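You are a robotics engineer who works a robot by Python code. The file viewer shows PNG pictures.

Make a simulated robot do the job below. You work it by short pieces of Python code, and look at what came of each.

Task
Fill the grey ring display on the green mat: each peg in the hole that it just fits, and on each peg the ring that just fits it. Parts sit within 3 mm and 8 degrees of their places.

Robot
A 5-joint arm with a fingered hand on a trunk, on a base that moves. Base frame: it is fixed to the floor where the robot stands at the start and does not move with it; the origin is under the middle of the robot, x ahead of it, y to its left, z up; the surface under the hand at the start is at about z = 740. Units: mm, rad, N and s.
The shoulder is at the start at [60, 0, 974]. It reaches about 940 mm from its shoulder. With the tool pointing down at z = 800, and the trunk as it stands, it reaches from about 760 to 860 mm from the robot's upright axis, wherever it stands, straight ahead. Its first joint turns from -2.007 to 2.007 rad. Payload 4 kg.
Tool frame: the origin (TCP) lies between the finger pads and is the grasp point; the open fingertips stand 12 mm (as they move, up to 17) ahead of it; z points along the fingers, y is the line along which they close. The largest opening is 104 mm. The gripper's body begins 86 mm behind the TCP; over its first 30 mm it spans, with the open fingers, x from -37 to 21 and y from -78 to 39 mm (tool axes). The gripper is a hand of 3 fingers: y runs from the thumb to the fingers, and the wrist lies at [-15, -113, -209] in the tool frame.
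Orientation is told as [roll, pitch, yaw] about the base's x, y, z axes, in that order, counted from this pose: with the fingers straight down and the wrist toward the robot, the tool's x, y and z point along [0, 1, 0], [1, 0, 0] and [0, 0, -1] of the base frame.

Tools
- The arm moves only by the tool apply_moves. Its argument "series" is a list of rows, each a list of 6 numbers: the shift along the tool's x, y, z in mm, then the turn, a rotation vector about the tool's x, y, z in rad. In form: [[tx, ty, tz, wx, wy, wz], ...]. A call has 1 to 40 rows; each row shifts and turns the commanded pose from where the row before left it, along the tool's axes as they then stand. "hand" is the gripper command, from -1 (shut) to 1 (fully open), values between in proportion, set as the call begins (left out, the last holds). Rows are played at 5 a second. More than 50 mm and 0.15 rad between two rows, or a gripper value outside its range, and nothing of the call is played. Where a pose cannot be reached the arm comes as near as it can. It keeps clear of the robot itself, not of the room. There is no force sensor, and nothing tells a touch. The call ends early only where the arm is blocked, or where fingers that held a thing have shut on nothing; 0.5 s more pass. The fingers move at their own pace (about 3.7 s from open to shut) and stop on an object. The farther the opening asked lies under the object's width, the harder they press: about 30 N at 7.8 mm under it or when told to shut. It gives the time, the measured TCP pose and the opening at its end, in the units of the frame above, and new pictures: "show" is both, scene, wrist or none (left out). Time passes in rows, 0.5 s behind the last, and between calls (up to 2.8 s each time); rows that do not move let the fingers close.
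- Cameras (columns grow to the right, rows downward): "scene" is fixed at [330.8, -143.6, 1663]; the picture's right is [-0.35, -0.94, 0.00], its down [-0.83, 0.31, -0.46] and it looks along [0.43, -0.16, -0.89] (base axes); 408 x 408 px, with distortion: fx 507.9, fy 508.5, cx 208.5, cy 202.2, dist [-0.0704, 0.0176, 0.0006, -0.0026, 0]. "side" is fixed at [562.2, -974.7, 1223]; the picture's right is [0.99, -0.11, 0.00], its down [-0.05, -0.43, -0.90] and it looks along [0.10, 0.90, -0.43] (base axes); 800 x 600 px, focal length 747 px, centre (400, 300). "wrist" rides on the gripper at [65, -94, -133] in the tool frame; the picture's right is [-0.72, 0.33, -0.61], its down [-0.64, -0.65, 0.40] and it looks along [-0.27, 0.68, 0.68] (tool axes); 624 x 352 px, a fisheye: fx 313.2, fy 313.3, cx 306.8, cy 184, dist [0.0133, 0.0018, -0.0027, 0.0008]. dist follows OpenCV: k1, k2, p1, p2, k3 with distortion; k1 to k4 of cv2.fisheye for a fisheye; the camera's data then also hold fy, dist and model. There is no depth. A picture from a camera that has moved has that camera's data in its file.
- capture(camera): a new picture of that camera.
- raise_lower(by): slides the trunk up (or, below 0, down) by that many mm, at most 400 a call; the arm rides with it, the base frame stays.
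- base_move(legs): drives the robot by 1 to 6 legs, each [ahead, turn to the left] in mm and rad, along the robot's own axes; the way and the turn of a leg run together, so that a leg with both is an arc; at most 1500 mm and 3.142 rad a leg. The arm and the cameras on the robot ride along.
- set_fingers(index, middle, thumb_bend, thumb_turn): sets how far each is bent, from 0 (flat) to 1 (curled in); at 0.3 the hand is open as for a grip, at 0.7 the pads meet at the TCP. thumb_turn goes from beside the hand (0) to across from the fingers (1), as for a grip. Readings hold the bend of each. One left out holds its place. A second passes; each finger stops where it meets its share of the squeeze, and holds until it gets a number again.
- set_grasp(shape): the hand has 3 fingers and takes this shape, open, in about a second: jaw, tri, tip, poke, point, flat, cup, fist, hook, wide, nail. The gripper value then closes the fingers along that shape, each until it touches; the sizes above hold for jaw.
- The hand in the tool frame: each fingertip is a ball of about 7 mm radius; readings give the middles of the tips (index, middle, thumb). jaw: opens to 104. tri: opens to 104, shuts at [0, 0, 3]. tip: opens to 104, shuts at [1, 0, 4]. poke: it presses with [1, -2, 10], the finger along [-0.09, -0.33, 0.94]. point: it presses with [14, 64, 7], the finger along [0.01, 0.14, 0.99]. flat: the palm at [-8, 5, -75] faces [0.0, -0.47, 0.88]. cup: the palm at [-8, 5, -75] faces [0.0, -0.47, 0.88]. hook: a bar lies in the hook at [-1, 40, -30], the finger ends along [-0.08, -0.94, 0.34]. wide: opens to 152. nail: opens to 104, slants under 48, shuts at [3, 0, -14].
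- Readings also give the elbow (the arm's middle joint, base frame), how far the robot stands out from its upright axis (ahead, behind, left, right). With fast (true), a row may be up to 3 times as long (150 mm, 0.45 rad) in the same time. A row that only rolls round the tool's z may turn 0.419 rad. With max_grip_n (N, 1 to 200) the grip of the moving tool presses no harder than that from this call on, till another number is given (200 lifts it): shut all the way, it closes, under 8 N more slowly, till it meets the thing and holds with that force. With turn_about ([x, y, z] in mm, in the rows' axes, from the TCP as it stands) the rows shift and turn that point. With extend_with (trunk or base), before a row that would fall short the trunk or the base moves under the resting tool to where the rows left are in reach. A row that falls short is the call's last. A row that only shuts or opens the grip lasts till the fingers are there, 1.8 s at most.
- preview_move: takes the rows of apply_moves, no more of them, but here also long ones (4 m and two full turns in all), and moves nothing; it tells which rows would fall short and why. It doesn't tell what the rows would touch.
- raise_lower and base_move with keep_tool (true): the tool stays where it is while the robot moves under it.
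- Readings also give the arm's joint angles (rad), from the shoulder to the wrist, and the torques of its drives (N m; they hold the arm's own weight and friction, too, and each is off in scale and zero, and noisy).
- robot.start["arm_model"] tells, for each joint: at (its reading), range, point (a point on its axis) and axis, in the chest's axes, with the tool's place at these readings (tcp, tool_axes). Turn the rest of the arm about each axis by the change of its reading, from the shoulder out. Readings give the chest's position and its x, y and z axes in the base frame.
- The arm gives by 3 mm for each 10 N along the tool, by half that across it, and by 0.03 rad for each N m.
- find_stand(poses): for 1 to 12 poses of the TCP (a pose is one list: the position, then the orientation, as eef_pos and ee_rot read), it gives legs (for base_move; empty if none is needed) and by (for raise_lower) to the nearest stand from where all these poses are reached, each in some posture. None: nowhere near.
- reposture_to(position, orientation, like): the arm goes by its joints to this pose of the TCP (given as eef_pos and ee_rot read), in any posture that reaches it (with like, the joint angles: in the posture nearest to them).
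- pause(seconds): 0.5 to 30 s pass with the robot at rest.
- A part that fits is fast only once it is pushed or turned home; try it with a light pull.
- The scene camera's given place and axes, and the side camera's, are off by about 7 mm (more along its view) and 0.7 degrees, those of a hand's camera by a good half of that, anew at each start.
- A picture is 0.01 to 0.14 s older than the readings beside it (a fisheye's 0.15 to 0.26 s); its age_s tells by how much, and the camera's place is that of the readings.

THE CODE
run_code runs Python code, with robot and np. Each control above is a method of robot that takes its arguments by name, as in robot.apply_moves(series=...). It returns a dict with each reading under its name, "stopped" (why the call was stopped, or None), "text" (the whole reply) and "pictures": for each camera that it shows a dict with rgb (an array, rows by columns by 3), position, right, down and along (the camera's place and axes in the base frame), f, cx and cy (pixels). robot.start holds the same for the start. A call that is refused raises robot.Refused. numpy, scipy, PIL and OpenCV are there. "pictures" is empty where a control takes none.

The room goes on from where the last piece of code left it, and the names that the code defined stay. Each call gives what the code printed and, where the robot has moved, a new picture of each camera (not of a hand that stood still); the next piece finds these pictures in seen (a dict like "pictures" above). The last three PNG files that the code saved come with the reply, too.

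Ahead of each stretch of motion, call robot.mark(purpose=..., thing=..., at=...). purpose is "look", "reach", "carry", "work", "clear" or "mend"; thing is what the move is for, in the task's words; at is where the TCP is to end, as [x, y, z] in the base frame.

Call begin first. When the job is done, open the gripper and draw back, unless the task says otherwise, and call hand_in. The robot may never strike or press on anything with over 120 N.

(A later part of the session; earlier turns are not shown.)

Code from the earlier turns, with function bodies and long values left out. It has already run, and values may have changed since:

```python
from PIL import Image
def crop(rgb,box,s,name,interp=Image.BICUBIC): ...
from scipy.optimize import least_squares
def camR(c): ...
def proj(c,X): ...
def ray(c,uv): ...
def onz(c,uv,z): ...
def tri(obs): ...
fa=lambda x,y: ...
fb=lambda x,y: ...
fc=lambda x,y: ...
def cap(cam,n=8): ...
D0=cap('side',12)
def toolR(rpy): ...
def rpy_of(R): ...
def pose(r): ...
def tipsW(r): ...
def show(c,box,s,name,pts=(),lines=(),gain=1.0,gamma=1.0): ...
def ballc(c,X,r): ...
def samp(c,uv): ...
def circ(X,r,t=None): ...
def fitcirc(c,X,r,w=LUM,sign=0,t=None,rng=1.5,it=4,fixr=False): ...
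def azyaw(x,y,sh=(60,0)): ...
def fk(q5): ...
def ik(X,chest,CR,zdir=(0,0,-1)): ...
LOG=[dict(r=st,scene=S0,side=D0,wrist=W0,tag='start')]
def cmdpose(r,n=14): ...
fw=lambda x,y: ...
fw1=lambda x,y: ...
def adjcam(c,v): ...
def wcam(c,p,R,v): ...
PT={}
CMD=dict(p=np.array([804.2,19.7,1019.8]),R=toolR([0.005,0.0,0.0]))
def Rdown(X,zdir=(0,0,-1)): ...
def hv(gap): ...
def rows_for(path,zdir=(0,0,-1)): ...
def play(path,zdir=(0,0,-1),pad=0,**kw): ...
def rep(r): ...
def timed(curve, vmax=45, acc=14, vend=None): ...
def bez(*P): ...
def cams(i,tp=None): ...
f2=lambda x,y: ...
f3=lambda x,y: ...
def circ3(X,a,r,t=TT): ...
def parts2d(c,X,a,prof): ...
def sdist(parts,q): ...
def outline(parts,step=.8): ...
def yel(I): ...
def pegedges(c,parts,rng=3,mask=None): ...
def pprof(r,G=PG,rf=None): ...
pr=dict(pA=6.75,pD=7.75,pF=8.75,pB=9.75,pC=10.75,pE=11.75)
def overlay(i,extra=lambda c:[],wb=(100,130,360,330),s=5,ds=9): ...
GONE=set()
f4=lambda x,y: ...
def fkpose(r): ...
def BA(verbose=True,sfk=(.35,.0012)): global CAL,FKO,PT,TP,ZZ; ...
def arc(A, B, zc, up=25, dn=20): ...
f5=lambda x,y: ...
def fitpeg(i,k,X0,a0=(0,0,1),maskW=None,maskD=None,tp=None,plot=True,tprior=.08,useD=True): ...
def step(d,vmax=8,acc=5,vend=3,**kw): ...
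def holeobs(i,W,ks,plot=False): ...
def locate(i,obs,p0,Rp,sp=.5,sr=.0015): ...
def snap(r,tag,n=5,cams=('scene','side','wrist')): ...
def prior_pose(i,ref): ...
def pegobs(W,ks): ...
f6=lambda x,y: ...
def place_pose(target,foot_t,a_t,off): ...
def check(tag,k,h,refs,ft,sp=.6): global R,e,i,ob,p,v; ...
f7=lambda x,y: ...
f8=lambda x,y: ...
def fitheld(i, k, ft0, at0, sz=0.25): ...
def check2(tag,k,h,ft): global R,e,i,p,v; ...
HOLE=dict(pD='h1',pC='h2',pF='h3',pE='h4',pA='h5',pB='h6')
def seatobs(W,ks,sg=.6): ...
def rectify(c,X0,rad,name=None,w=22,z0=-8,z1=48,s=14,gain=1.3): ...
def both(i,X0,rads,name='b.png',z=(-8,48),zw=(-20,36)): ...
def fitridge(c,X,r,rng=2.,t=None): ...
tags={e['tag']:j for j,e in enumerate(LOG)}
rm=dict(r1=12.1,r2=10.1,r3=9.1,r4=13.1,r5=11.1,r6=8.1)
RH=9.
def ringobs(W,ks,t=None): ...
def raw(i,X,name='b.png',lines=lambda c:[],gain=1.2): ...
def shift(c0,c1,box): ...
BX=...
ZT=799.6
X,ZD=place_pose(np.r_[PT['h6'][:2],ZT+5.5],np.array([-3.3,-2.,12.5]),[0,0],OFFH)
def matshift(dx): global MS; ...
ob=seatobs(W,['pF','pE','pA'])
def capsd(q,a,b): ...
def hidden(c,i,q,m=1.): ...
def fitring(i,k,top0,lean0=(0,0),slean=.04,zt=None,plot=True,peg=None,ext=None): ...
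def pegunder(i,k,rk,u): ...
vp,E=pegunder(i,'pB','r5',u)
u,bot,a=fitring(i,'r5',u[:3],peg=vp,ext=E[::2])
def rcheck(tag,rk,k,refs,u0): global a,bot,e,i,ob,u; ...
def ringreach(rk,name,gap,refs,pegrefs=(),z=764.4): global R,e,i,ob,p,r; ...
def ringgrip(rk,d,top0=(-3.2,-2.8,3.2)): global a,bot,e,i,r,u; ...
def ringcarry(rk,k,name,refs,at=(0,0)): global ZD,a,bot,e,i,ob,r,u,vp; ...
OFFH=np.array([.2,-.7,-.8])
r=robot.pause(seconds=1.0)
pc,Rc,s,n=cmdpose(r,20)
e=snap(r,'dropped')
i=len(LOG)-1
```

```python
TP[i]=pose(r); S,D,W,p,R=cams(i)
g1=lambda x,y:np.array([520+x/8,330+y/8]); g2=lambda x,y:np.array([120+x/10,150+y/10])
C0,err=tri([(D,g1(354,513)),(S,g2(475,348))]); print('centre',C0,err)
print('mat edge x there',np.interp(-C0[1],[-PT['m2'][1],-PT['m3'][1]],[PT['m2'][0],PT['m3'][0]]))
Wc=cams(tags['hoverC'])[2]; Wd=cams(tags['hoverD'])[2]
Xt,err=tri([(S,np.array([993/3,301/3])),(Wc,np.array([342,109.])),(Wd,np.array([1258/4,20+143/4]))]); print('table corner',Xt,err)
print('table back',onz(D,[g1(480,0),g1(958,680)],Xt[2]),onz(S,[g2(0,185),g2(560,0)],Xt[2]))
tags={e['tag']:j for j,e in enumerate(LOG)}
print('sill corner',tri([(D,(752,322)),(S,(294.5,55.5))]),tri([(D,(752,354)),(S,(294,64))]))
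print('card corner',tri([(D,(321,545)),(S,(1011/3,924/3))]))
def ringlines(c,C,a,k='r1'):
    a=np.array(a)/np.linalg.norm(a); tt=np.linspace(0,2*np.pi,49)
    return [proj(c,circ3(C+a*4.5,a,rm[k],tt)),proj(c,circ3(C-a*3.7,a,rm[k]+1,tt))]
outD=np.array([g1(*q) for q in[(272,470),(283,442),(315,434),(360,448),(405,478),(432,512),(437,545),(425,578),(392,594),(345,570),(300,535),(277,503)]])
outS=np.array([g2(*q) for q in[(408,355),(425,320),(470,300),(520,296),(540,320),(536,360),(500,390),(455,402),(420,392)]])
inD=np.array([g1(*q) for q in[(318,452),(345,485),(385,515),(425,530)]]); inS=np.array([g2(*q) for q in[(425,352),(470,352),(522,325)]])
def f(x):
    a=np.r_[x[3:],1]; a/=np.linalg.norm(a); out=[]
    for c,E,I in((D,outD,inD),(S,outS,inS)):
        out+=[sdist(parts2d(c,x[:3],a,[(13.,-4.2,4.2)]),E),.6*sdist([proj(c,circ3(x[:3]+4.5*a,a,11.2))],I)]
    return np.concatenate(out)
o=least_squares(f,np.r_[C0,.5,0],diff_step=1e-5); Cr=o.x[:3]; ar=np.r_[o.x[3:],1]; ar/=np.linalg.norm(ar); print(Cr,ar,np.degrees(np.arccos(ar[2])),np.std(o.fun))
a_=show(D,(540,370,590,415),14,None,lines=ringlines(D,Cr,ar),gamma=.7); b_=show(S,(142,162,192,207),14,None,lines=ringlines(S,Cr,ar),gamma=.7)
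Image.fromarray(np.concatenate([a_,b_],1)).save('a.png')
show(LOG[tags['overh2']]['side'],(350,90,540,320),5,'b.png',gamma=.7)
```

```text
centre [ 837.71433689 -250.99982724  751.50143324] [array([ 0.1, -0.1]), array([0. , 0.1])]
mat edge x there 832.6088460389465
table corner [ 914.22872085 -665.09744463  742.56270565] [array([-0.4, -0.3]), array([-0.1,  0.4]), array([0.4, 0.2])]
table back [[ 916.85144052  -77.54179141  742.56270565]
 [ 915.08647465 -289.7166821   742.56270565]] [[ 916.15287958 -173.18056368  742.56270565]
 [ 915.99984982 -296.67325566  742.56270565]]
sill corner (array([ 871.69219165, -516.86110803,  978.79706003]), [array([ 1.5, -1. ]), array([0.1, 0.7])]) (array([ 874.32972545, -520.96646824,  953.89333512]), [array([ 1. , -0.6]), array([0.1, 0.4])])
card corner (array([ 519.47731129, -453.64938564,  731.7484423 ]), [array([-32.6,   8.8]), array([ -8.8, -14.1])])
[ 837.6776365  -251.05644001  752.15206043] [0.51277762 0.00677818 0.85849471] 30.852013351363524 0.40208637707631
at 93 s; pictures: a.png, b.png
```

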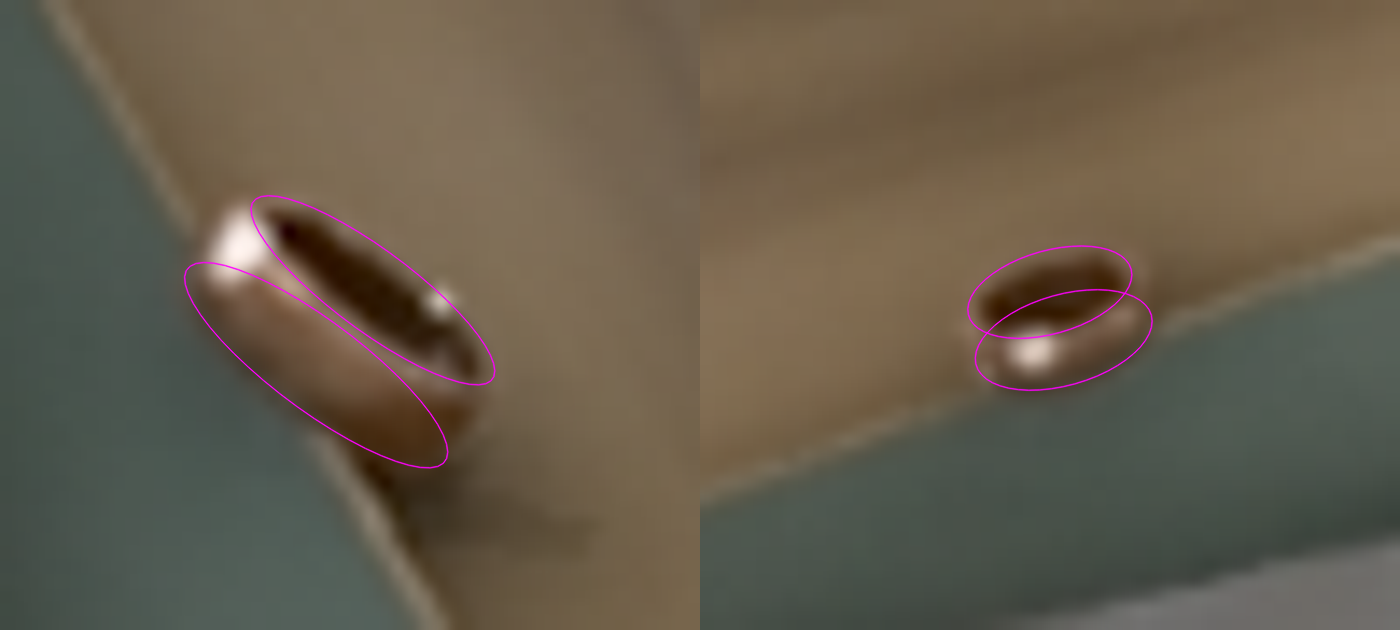

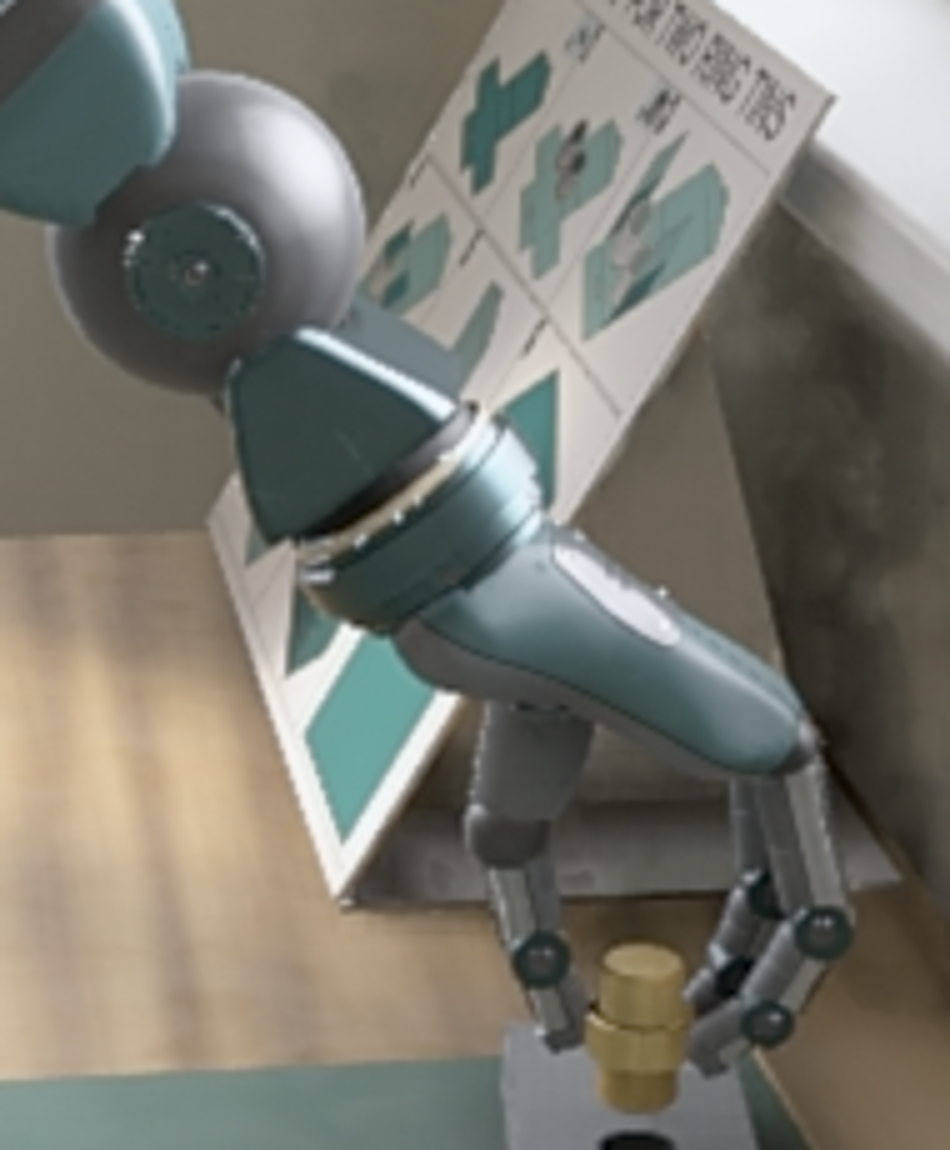

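```python
def play(path,zdir=(0,0,-1),pad=0,**kw):
    rows,p,R=rows_for(path,zdir); rows+=[[0.]*6]*pad
    r=robot.apply_moves(series=rows,**kw); CMD['p'],CMD['R']=p,R
    rep(r); globals()['r']=r
    assert r['stopped'] is None
    return r
CMD['p']=np.array([775.4,-128.3,832.1]); CMD['R']=toolR([-.0033,.002,-.232])
TH=np.array([0,-15.,3.]); OFFP=np.array([.4,-.5,-.5])
X,ZD=place_pose(np.array([844,-251.5,761.3]),TH,[0,.17],OFFP); print(X,rpy_of(Rdown(X,ZD)))
robot.mark(purpose='mend',thing='dropped ring for the 21 mm peg',at=[float(a) for a in X])
A=CMD['p']; path=timed(bez(A,[X[0]-12,X[1],832],[X[0],X[1],815],X),vmax=32,acc=10,vend=4)
pv=robot.preview_move(series=rows_for(path,ZD)[0]); print(len(path),pv['text']); assert 'every row' in pv['text']
r=play(path,ZD,pad=2,hand=hv(15),max_grip_n=10)
e=snap(r,'hook'); i=len(LOG)-1; TP[i]=(CMD['p']+OFFP,CMD['R'])
T=TP[i][0]+np.array(r['fingertips'])@TP[i][1].T; print(T)
raw(i,Cr+[0,0,5],lines=lambda c:ringlines(c,Cr,ar)+[ballc(c,x,7) for x in T],gain=1.5)
```

```text
[ 856.8474624  -256.34495315  767.27139979] [-8.57354190e-05 -1.68383124e-01 -3.82953486e-01]
12 every row is in reach
fingertips at the last pose, as now bent (base frame): [[862.0, -251.0, 764.0], [855.0, -267.0, 764.0], [851.0, -255.0, 763.0]]
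t 95.6 stopped None cmd [ 856.8 -256.3  767.3] [-0.    -0.168 -0.383] 
 meas [857.1, -256.3, 767.5] [0.0, -0.167, -0.382] fk [ 856.8 -254.   766.3] [-0.001 -0.165 -0.378] chest [121.2, 0.0, 972.8] 
 gap 14.8 [[5.2, 14.6, 4.5], [-11.0, 14.9, 3.9], [-0.5, -15.2, 2.5]] 
 q [0.38, 0.88, 1.414, 0.037, -0.002] tq [-0.26, -16.72, 0.89, -5.59, 0.08, -1.31, 0.11]
[[ 873.24086954 -257.68210052  764.78139665]
 [ 867.3684186  -272.78146028  765.4245567 ]
 [ 843.54958052 -251.86615559  761.75945338]]
at 96 s; pictures: scene, wrist, side, b.png
```

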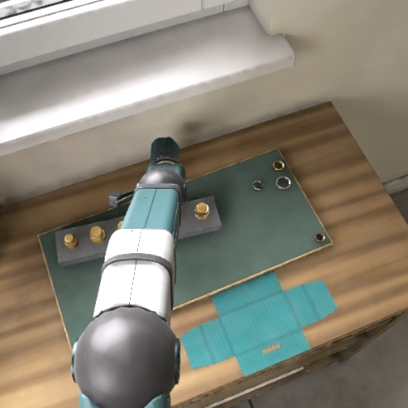

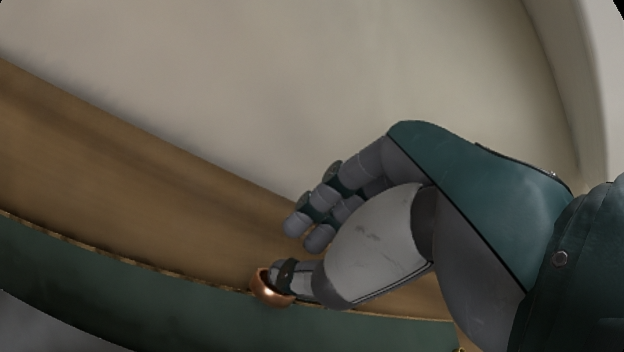

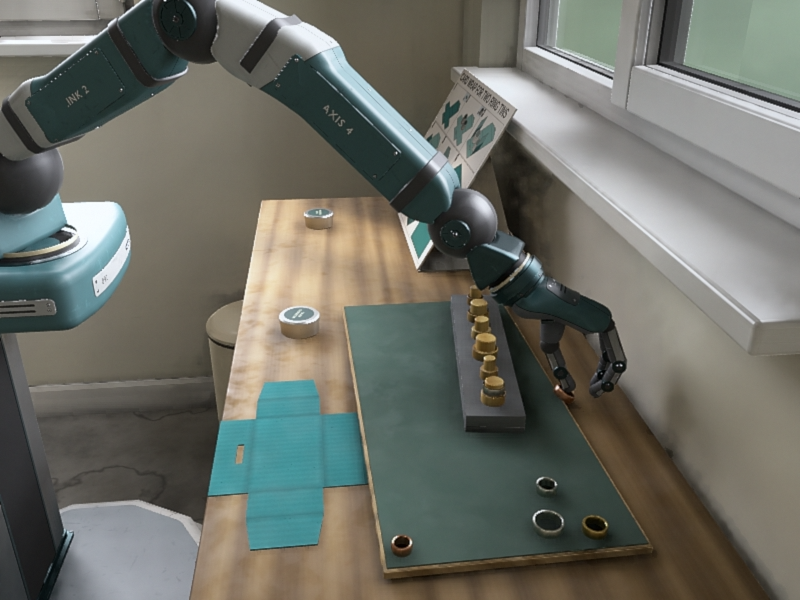

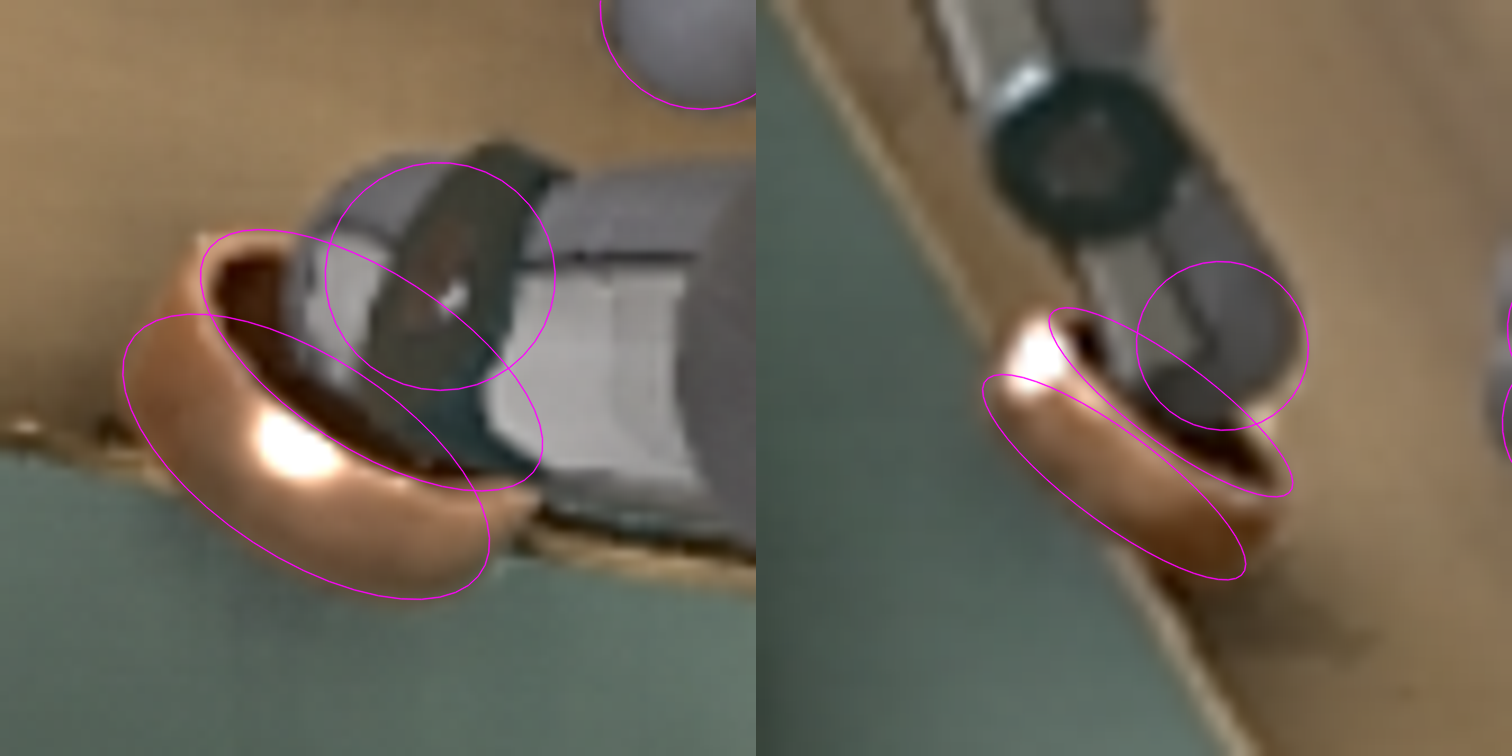

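```python
A=CMD['p']; B=A+[-27,3.5,-1.8]
robot.mark(purpose='mend',thing='dropped ring for the 21 mm peg',at=[float(a) for a in B])
path=timed(np.r_[bez(A,A+[-9,1,-1.8]),bez(A+[-9,1,-1.8],B)],vmax=3,acc=2,vend=2)
r=play(path,ZD,pad=2)
e=snap(r,'dragged'); i=len(LOG)-1; TP[i]=(CMD['p']+OFFP,CMD['R'])
T=TP[i][0]+np.array(r['fingertips'])@TP[i][1].T; print(T)
raw(i,T[2]-[0,0,4],lines=lambda c:ringlines(c,np.r_[T[2][:2]+[1,0],755.5],[0,0,1]),gain=1.5)
```

```text
t 98.3 stopped None cmd [ 829.8 -252.8  765.5] [ 0.002 -0.168 -0.395] 
 meas [830.6, -251.3, 766.2] [0.002, -0.17, -0.393] fk [ 830.9 -250.3  766.2] [ 0.001 -0.168 -0.391] chest [121.2, 0.0, 972.8] 
 gap 14.9 [[5.2, 14.6, 4.5], [-11.0, 14.9, 3.9], [-0.5, -15.2, 2.5]] 
 q [0.389, 0.817, 1.541, -0.03, 0.002] tq [-0.38, -15.92, 1.02, -5.27, 0.09, -1.05, 0.06]
[[ 846.23132516 -254.36819933  762.99172843]
 [ 840.17955771 -269.39795135  763.60219137]
 [ 816.61349123 -248.19453533  759.95861351]]
at 98 s; pictures: scene, wrist, side, b.png
```

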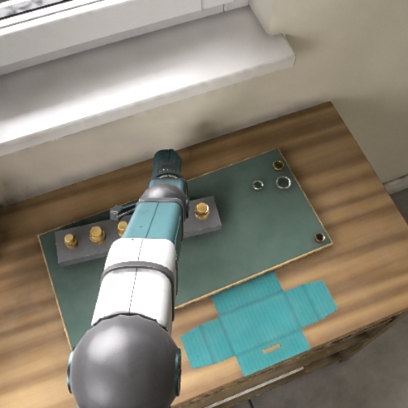

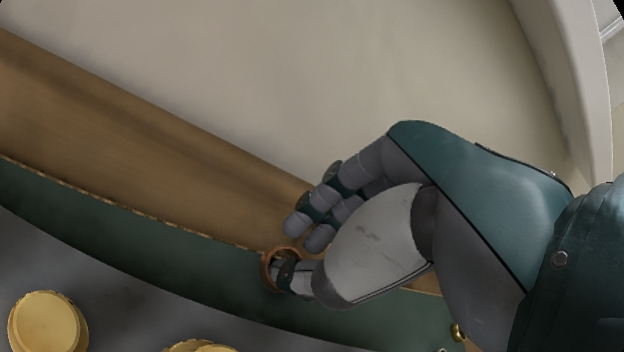

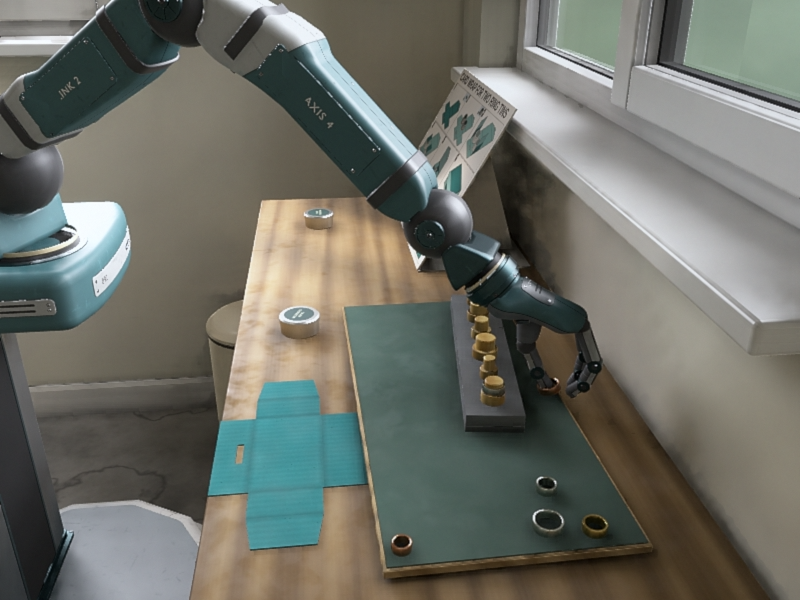

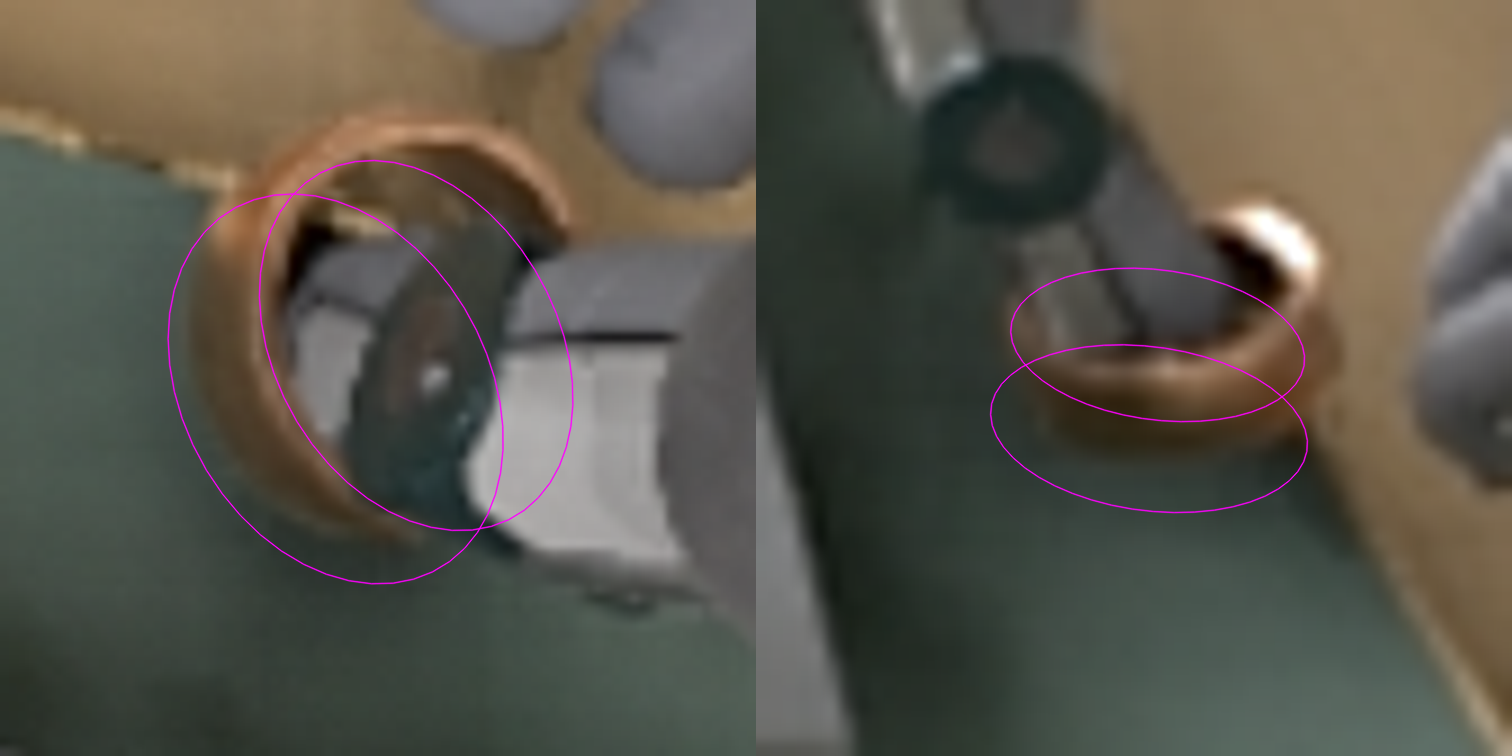

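```python
A=CMD['p']
path=timed(bez(A,A+[2.5,-.5,4],A+[3,-.5,11],A+[0,1,19]),vmax=4.5,acc=1.8,vend=4)
r=play(path,ZD,pad=2)
e=snap(r,'unhook'); i=len(LOG)-1; TP[i]=(CMD['p']+[.6,0,0],CMD['R'])
p,R=TP[i]; S,D,W,p,R=cams(i)
u,bot,a=fitring(i,'r1',R.T@(np.array([822,-247,759.8])-p))
raw(i,bot,gain=1.5)
```

```text
t 100.1 stopped None cmd [ 829.8 -251.8  784.5] [ 0.002 -0.168 -0.394] 
 meas [829.2, -249.6, 786.5] [0.002, -0.17, -0.393] fk [ 830.4 -250.1  786.3] [ 0.001 -0.169 -0.391] chest [121.2, 0.0, 972.8] 
 gap 15.2 [[5.2, 14.6, 4.5], [-11.0, 14.9, 3.9], [0.0, -16.0, 3.1]] 
 q [0.389, 0.778, 1.546, 0.003, 0.002] tq [-0.4, -15.56, 0.69, -5.28, 0.05, -1.21, 0.06]
r1 top in tool [  0.88 -16.47  22.46] lean [0.002 0.212] world axis [ 0.038 -0.016  0.999] bottom [ 818.94 -246.07  750.58] sd [0.167 0.143 0.191 0.018 0.018] [54, 72, 19]
at 100 s; pictures: scene, wrist, side, a.png, b.png
```

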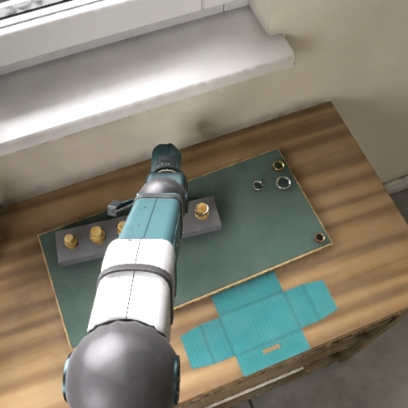

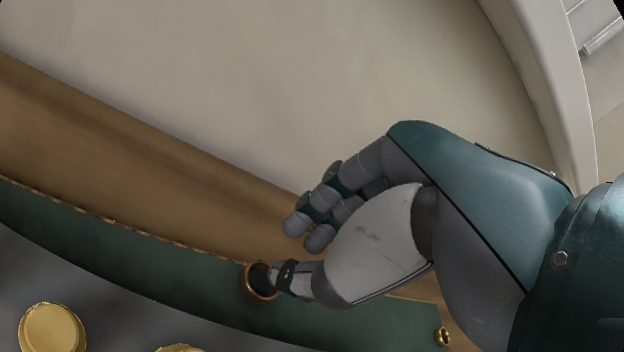

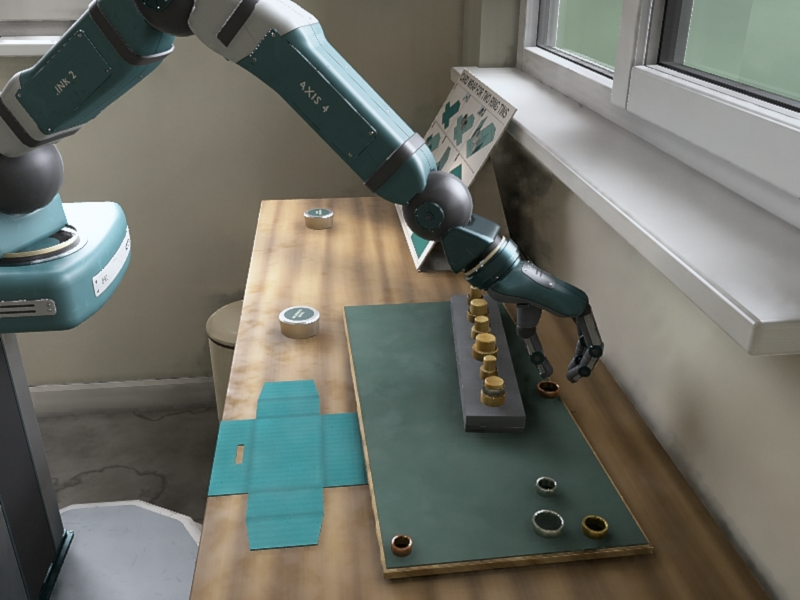

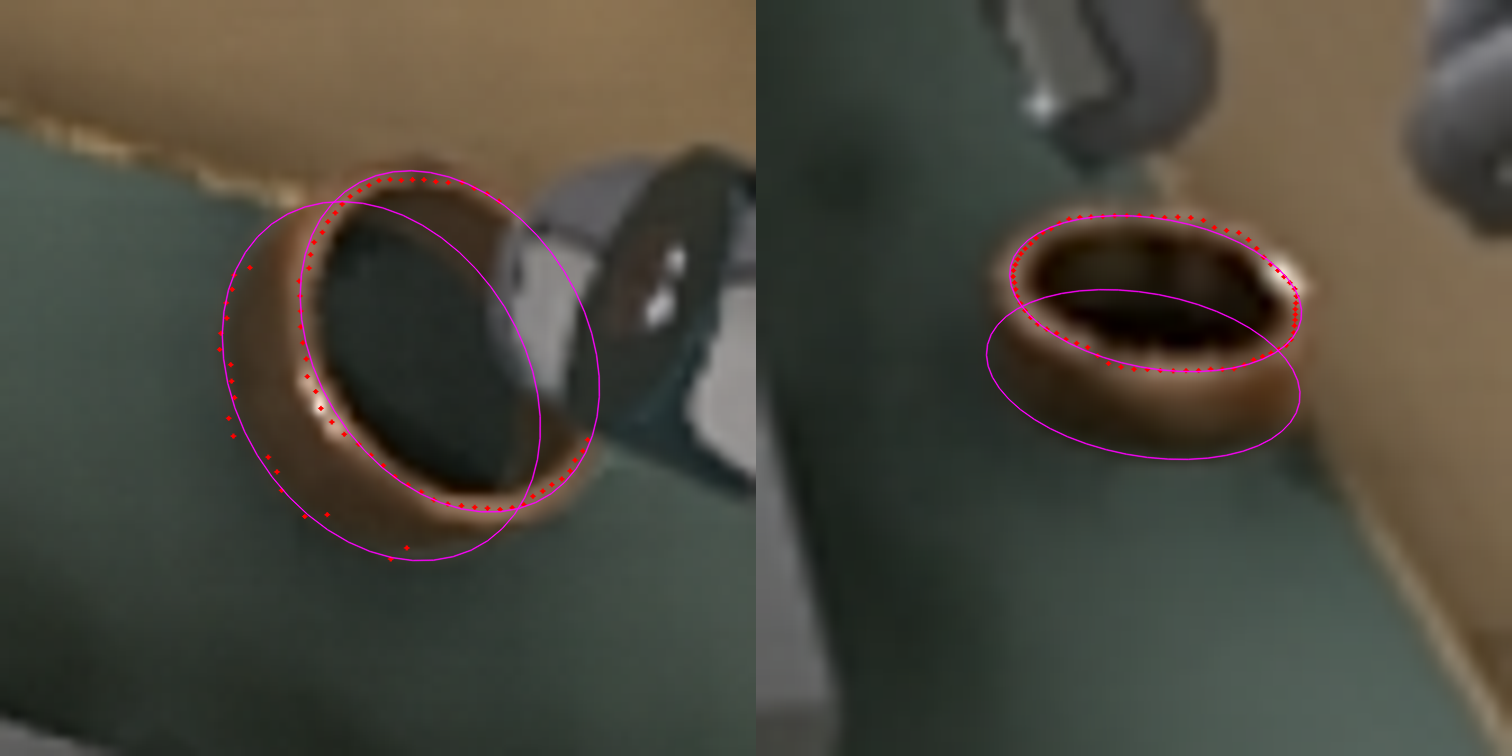

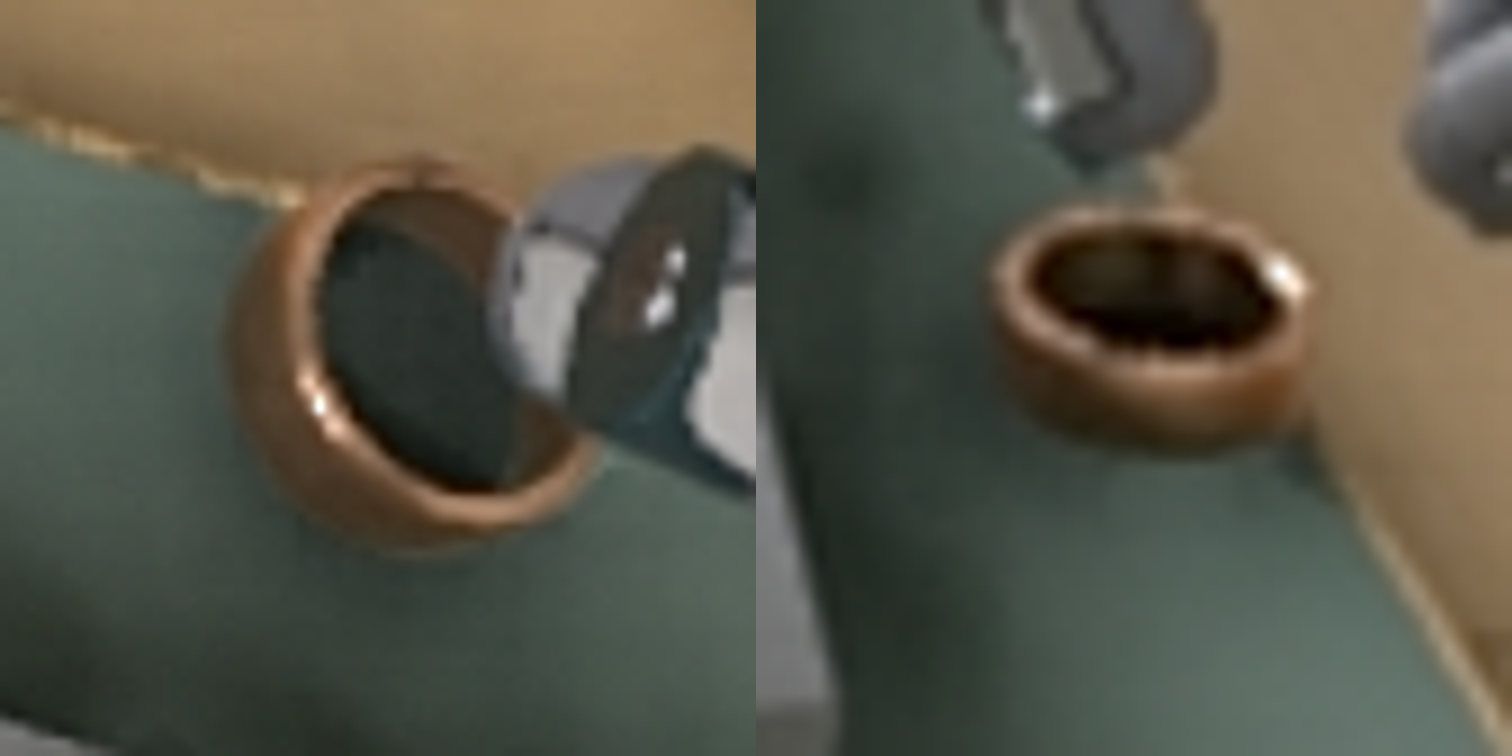

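```python
PT['r1']=np.array([819.2,-246.3,759.9]); GONE.discard('r1')
AT=np.array([0,.04]); OFFP=np.array([.5,.2,-.5])
X,ZD=place_pose(PT['r1'],np.array([-2.5,-1.,3.2]),AT,OFFP)
robot.mark(purpose='mend',thing='dropped ring for the 21 mm peg',at=[float(a) for a in X])
A=CMD['p']; path=timed(bez(A,np.r_[X[:2],A[2]],np.r_[X[:2],A[2]-3],X),vmax=4.5,acc=3,vend=2.5); print(len(path))
r=play(path,ZD,pad=2,hand=hv(36))
e=snap(r,'atr1b',cams=('side','wrist')); i=len(LOG)-1
TP[i]=(CMD['p']+OFFP,CMD['R']); W=cams(i)[2]
ob=ringobs(W,['r1']); locate(i,ob,*TP[i],sp=.8,sr=.002)
p,R=TP[i]; t0=R.T@(PT['r1']-p); print('ring top in tool',t0.round(2)); fitring(i,'r1',t0,AT)
T=p+np.array(r['fingertips'])@R.T; print(T)
raw(i,PT['r1'],lines=lambda c:[ballc(c,x,7) for x in T],gain=1.6)
```

```text
8
t 102.2 stopped None cmd [ 820.4 -244.5  763.6] [-0.    -0.04  -0.387] 
 meas [821.0, -244.7, 765.5] [0.001, -0.045, -0.39] fk [ 820.4 -243.7  764.3] [ 0.001 -0.043 -0.388] chest [121.2, 0.0, 972.8] 
 gap 34.4 [[5.9, 25.0, 4.7], [-10.8, 24.9, 3.9], [-0.3, -25.0, 3.3]] 
 q [0.386, 0.819, 1.484, 0.15, 0.002] tq [-0.2, -16.53, 1.02, -5.25, 0.1, -1.2, 0.09]
located [ 820.96 -245.24  763.78] vs prior [ 0.01 -0.93  0.64] [-0.  0.  0.] minus cmd [ 0.51 -0.73  0.14] res [0.4 0. ]
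ring top in tool [-1.64 -1.39  3.83]
r1 top in tool [-1.71 -1.32  3.95] lean [-0.004  0.066] world axis [ 0.023 -0.014  1.   ] bottom [ 819.03 -246.27  750.79] sd [0.125 0.145 0.165 0.014 0.014] [72, 72, 15]
[[ 846.49710993 -249.27260723  760.08188751]
 [ 840.07688466 -264.68961032  760.87983698]
 [ 797.83606962 -236.15219877  759.48352492]]
at 102 s; pictures: scene, wrist, side, a.png, b.png
```

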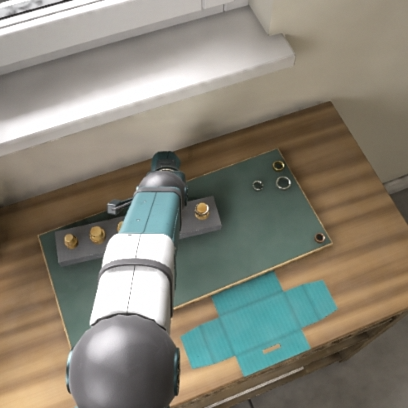

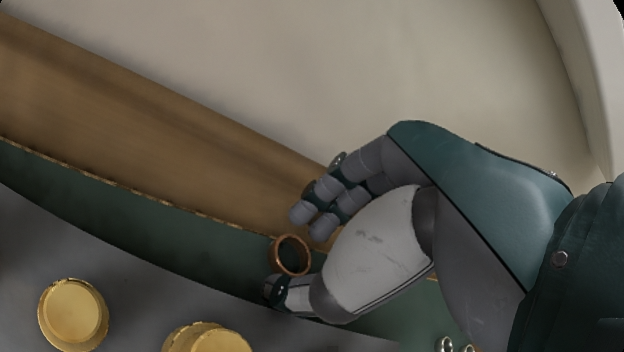

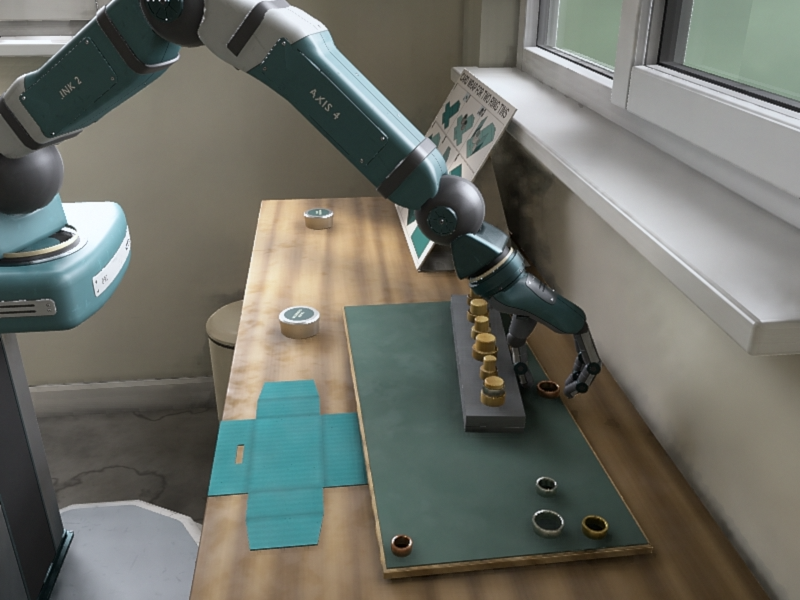

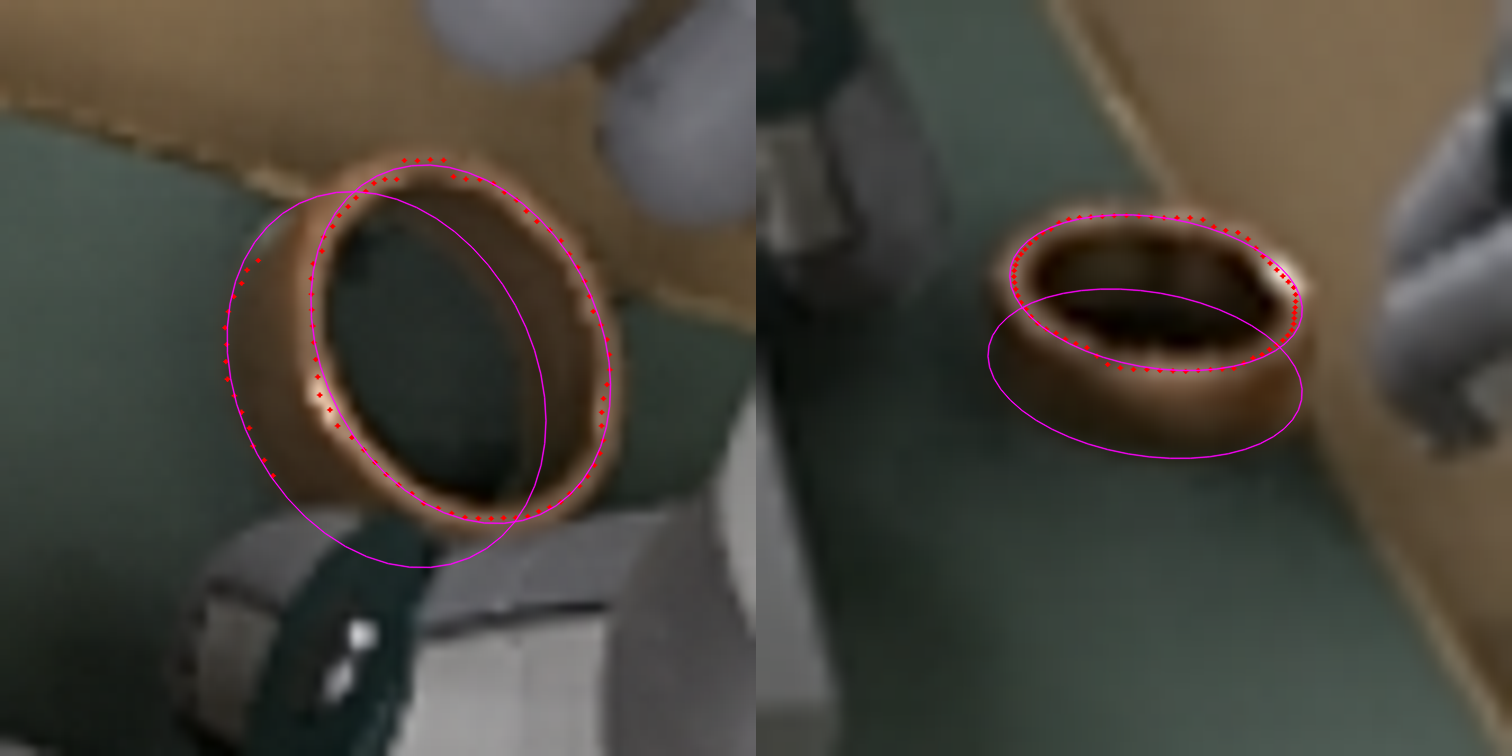

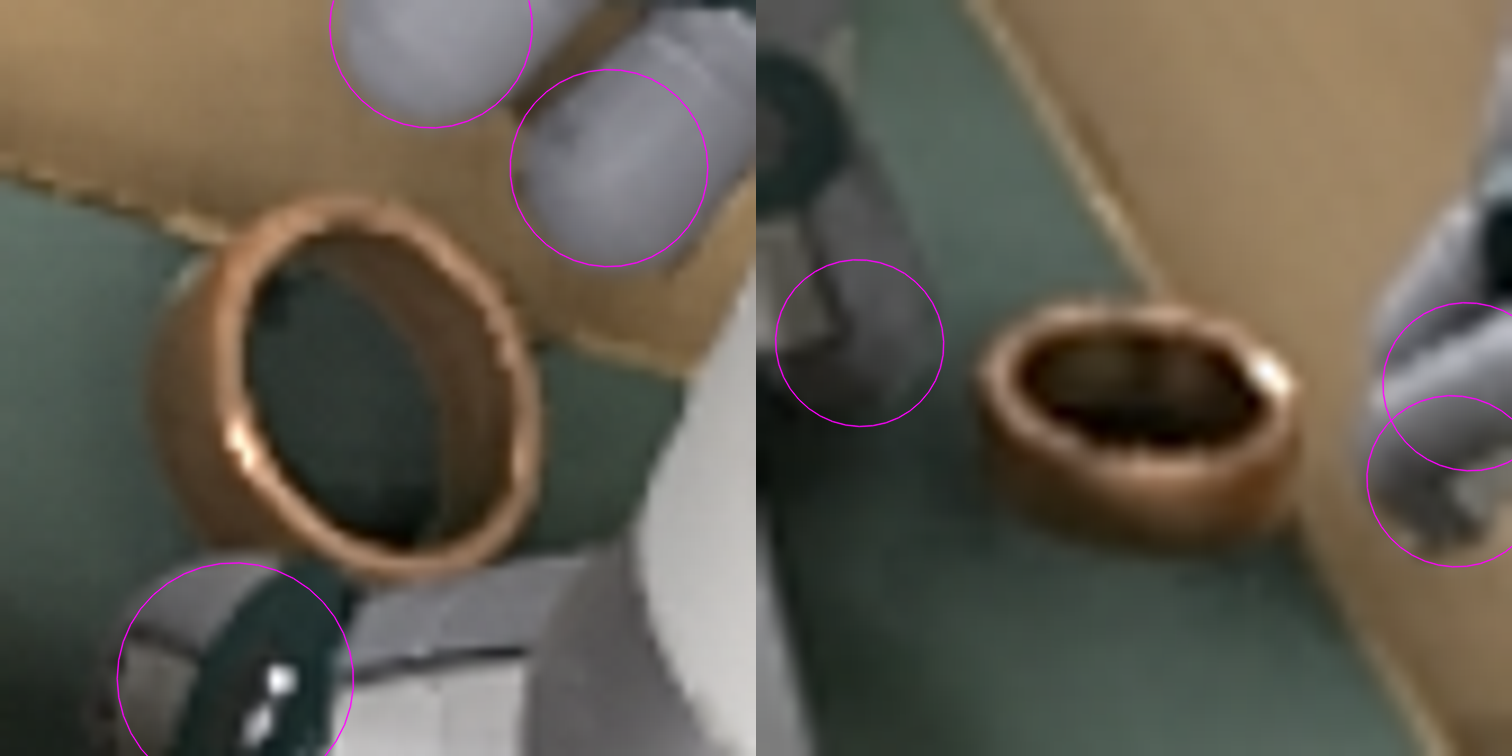

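```python
AT=np.array([0,.015]); ZD=place_pose(PT['r1'],np.zeros(3),AT,OFFP)[1]
A=CMD['p']
r=play([A+[0,0,-1.8],A+[0,0,-3.]],ZD,pad=9,hand=-1,max_grip_n=5)
e=snap(r,'gripr1b',cams=('side','wrist')); i=len(LOG)-1
TP[i]=prior_pose(i,i-1)
# place of the hand from the shift of the seated peg in the wrist picture
pk=seatobs(cams(i-1)[2],['pE'])[0]; keep=PT['tE'].copy(); PT['tE']=onz(cams(i-1)[2],pk[1],keep[2])[0]; print(PT['tE']-keep)
locate(i,seatobs(cams(i)[2],['pE'],.3),*TP[i],sp=.8); PT['tE']=keep
u,bot,a=fitring(i,'r1',[-2.2,-1.5,1.5],AT)
p,R=TP[i]; T=p+np.array(r['fingertips'])@R.T; print(T)
raw(i,PT['r1'],lines=lambda c:[ballc(c,x,7) for x in T],gain=1.6)
```

```text
t 104.5 stopped None cmd [ 820.4 -244.5  760.6] [-0.    -0.015 -0.387] 
 meas [819.5, -244.5, 762.6] [0.001, -0.018, -0.389] fk [ 819.9 -242.   762.6] [ 0.002 -0.018 -0.386] chest [121.0, 0.0, 972.8] 
 gap 17.0 [[6.2, 14.1, 4.7], [-11.2, 15.5, 3.9], [0.0, -20.5, 2.9]] 
 q [0.384, 0.827, 1.464, 0.187, 0.003] tq [-0.13, -15.29, 0.67, -4.67, 0.13, -0.72, 0.04]
[-0.16012229 -0.55559066  0.        ]
located [ 819.88 -244.83  760.6 ] vs prior [-1.08  0.42 -0.18] [-0.0001 -0.0002  0.0001] minus cmd [-0.57 -0.31 -0.03] res [-0.1  0.1]
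r1 top in tool [-2.61 -3.58  0.82] lean [0.007 0.048] world axis [ 0.033 -0.006  0.999] bottom [ 815.29 -245.85  750.73] sd [0.129 0.206 0.195 0.017 0.025] [44, 65, 11]
[[ 835.34104259 -244.4278908   756.1174784 ]
 [ 830.06374397 -261.06619577  756.9402343 ]
 [ 800.93633966 -237.11145524  757.39269857]]
at 105 s; pictures: scene, wrist, side, a.png, b.png
```

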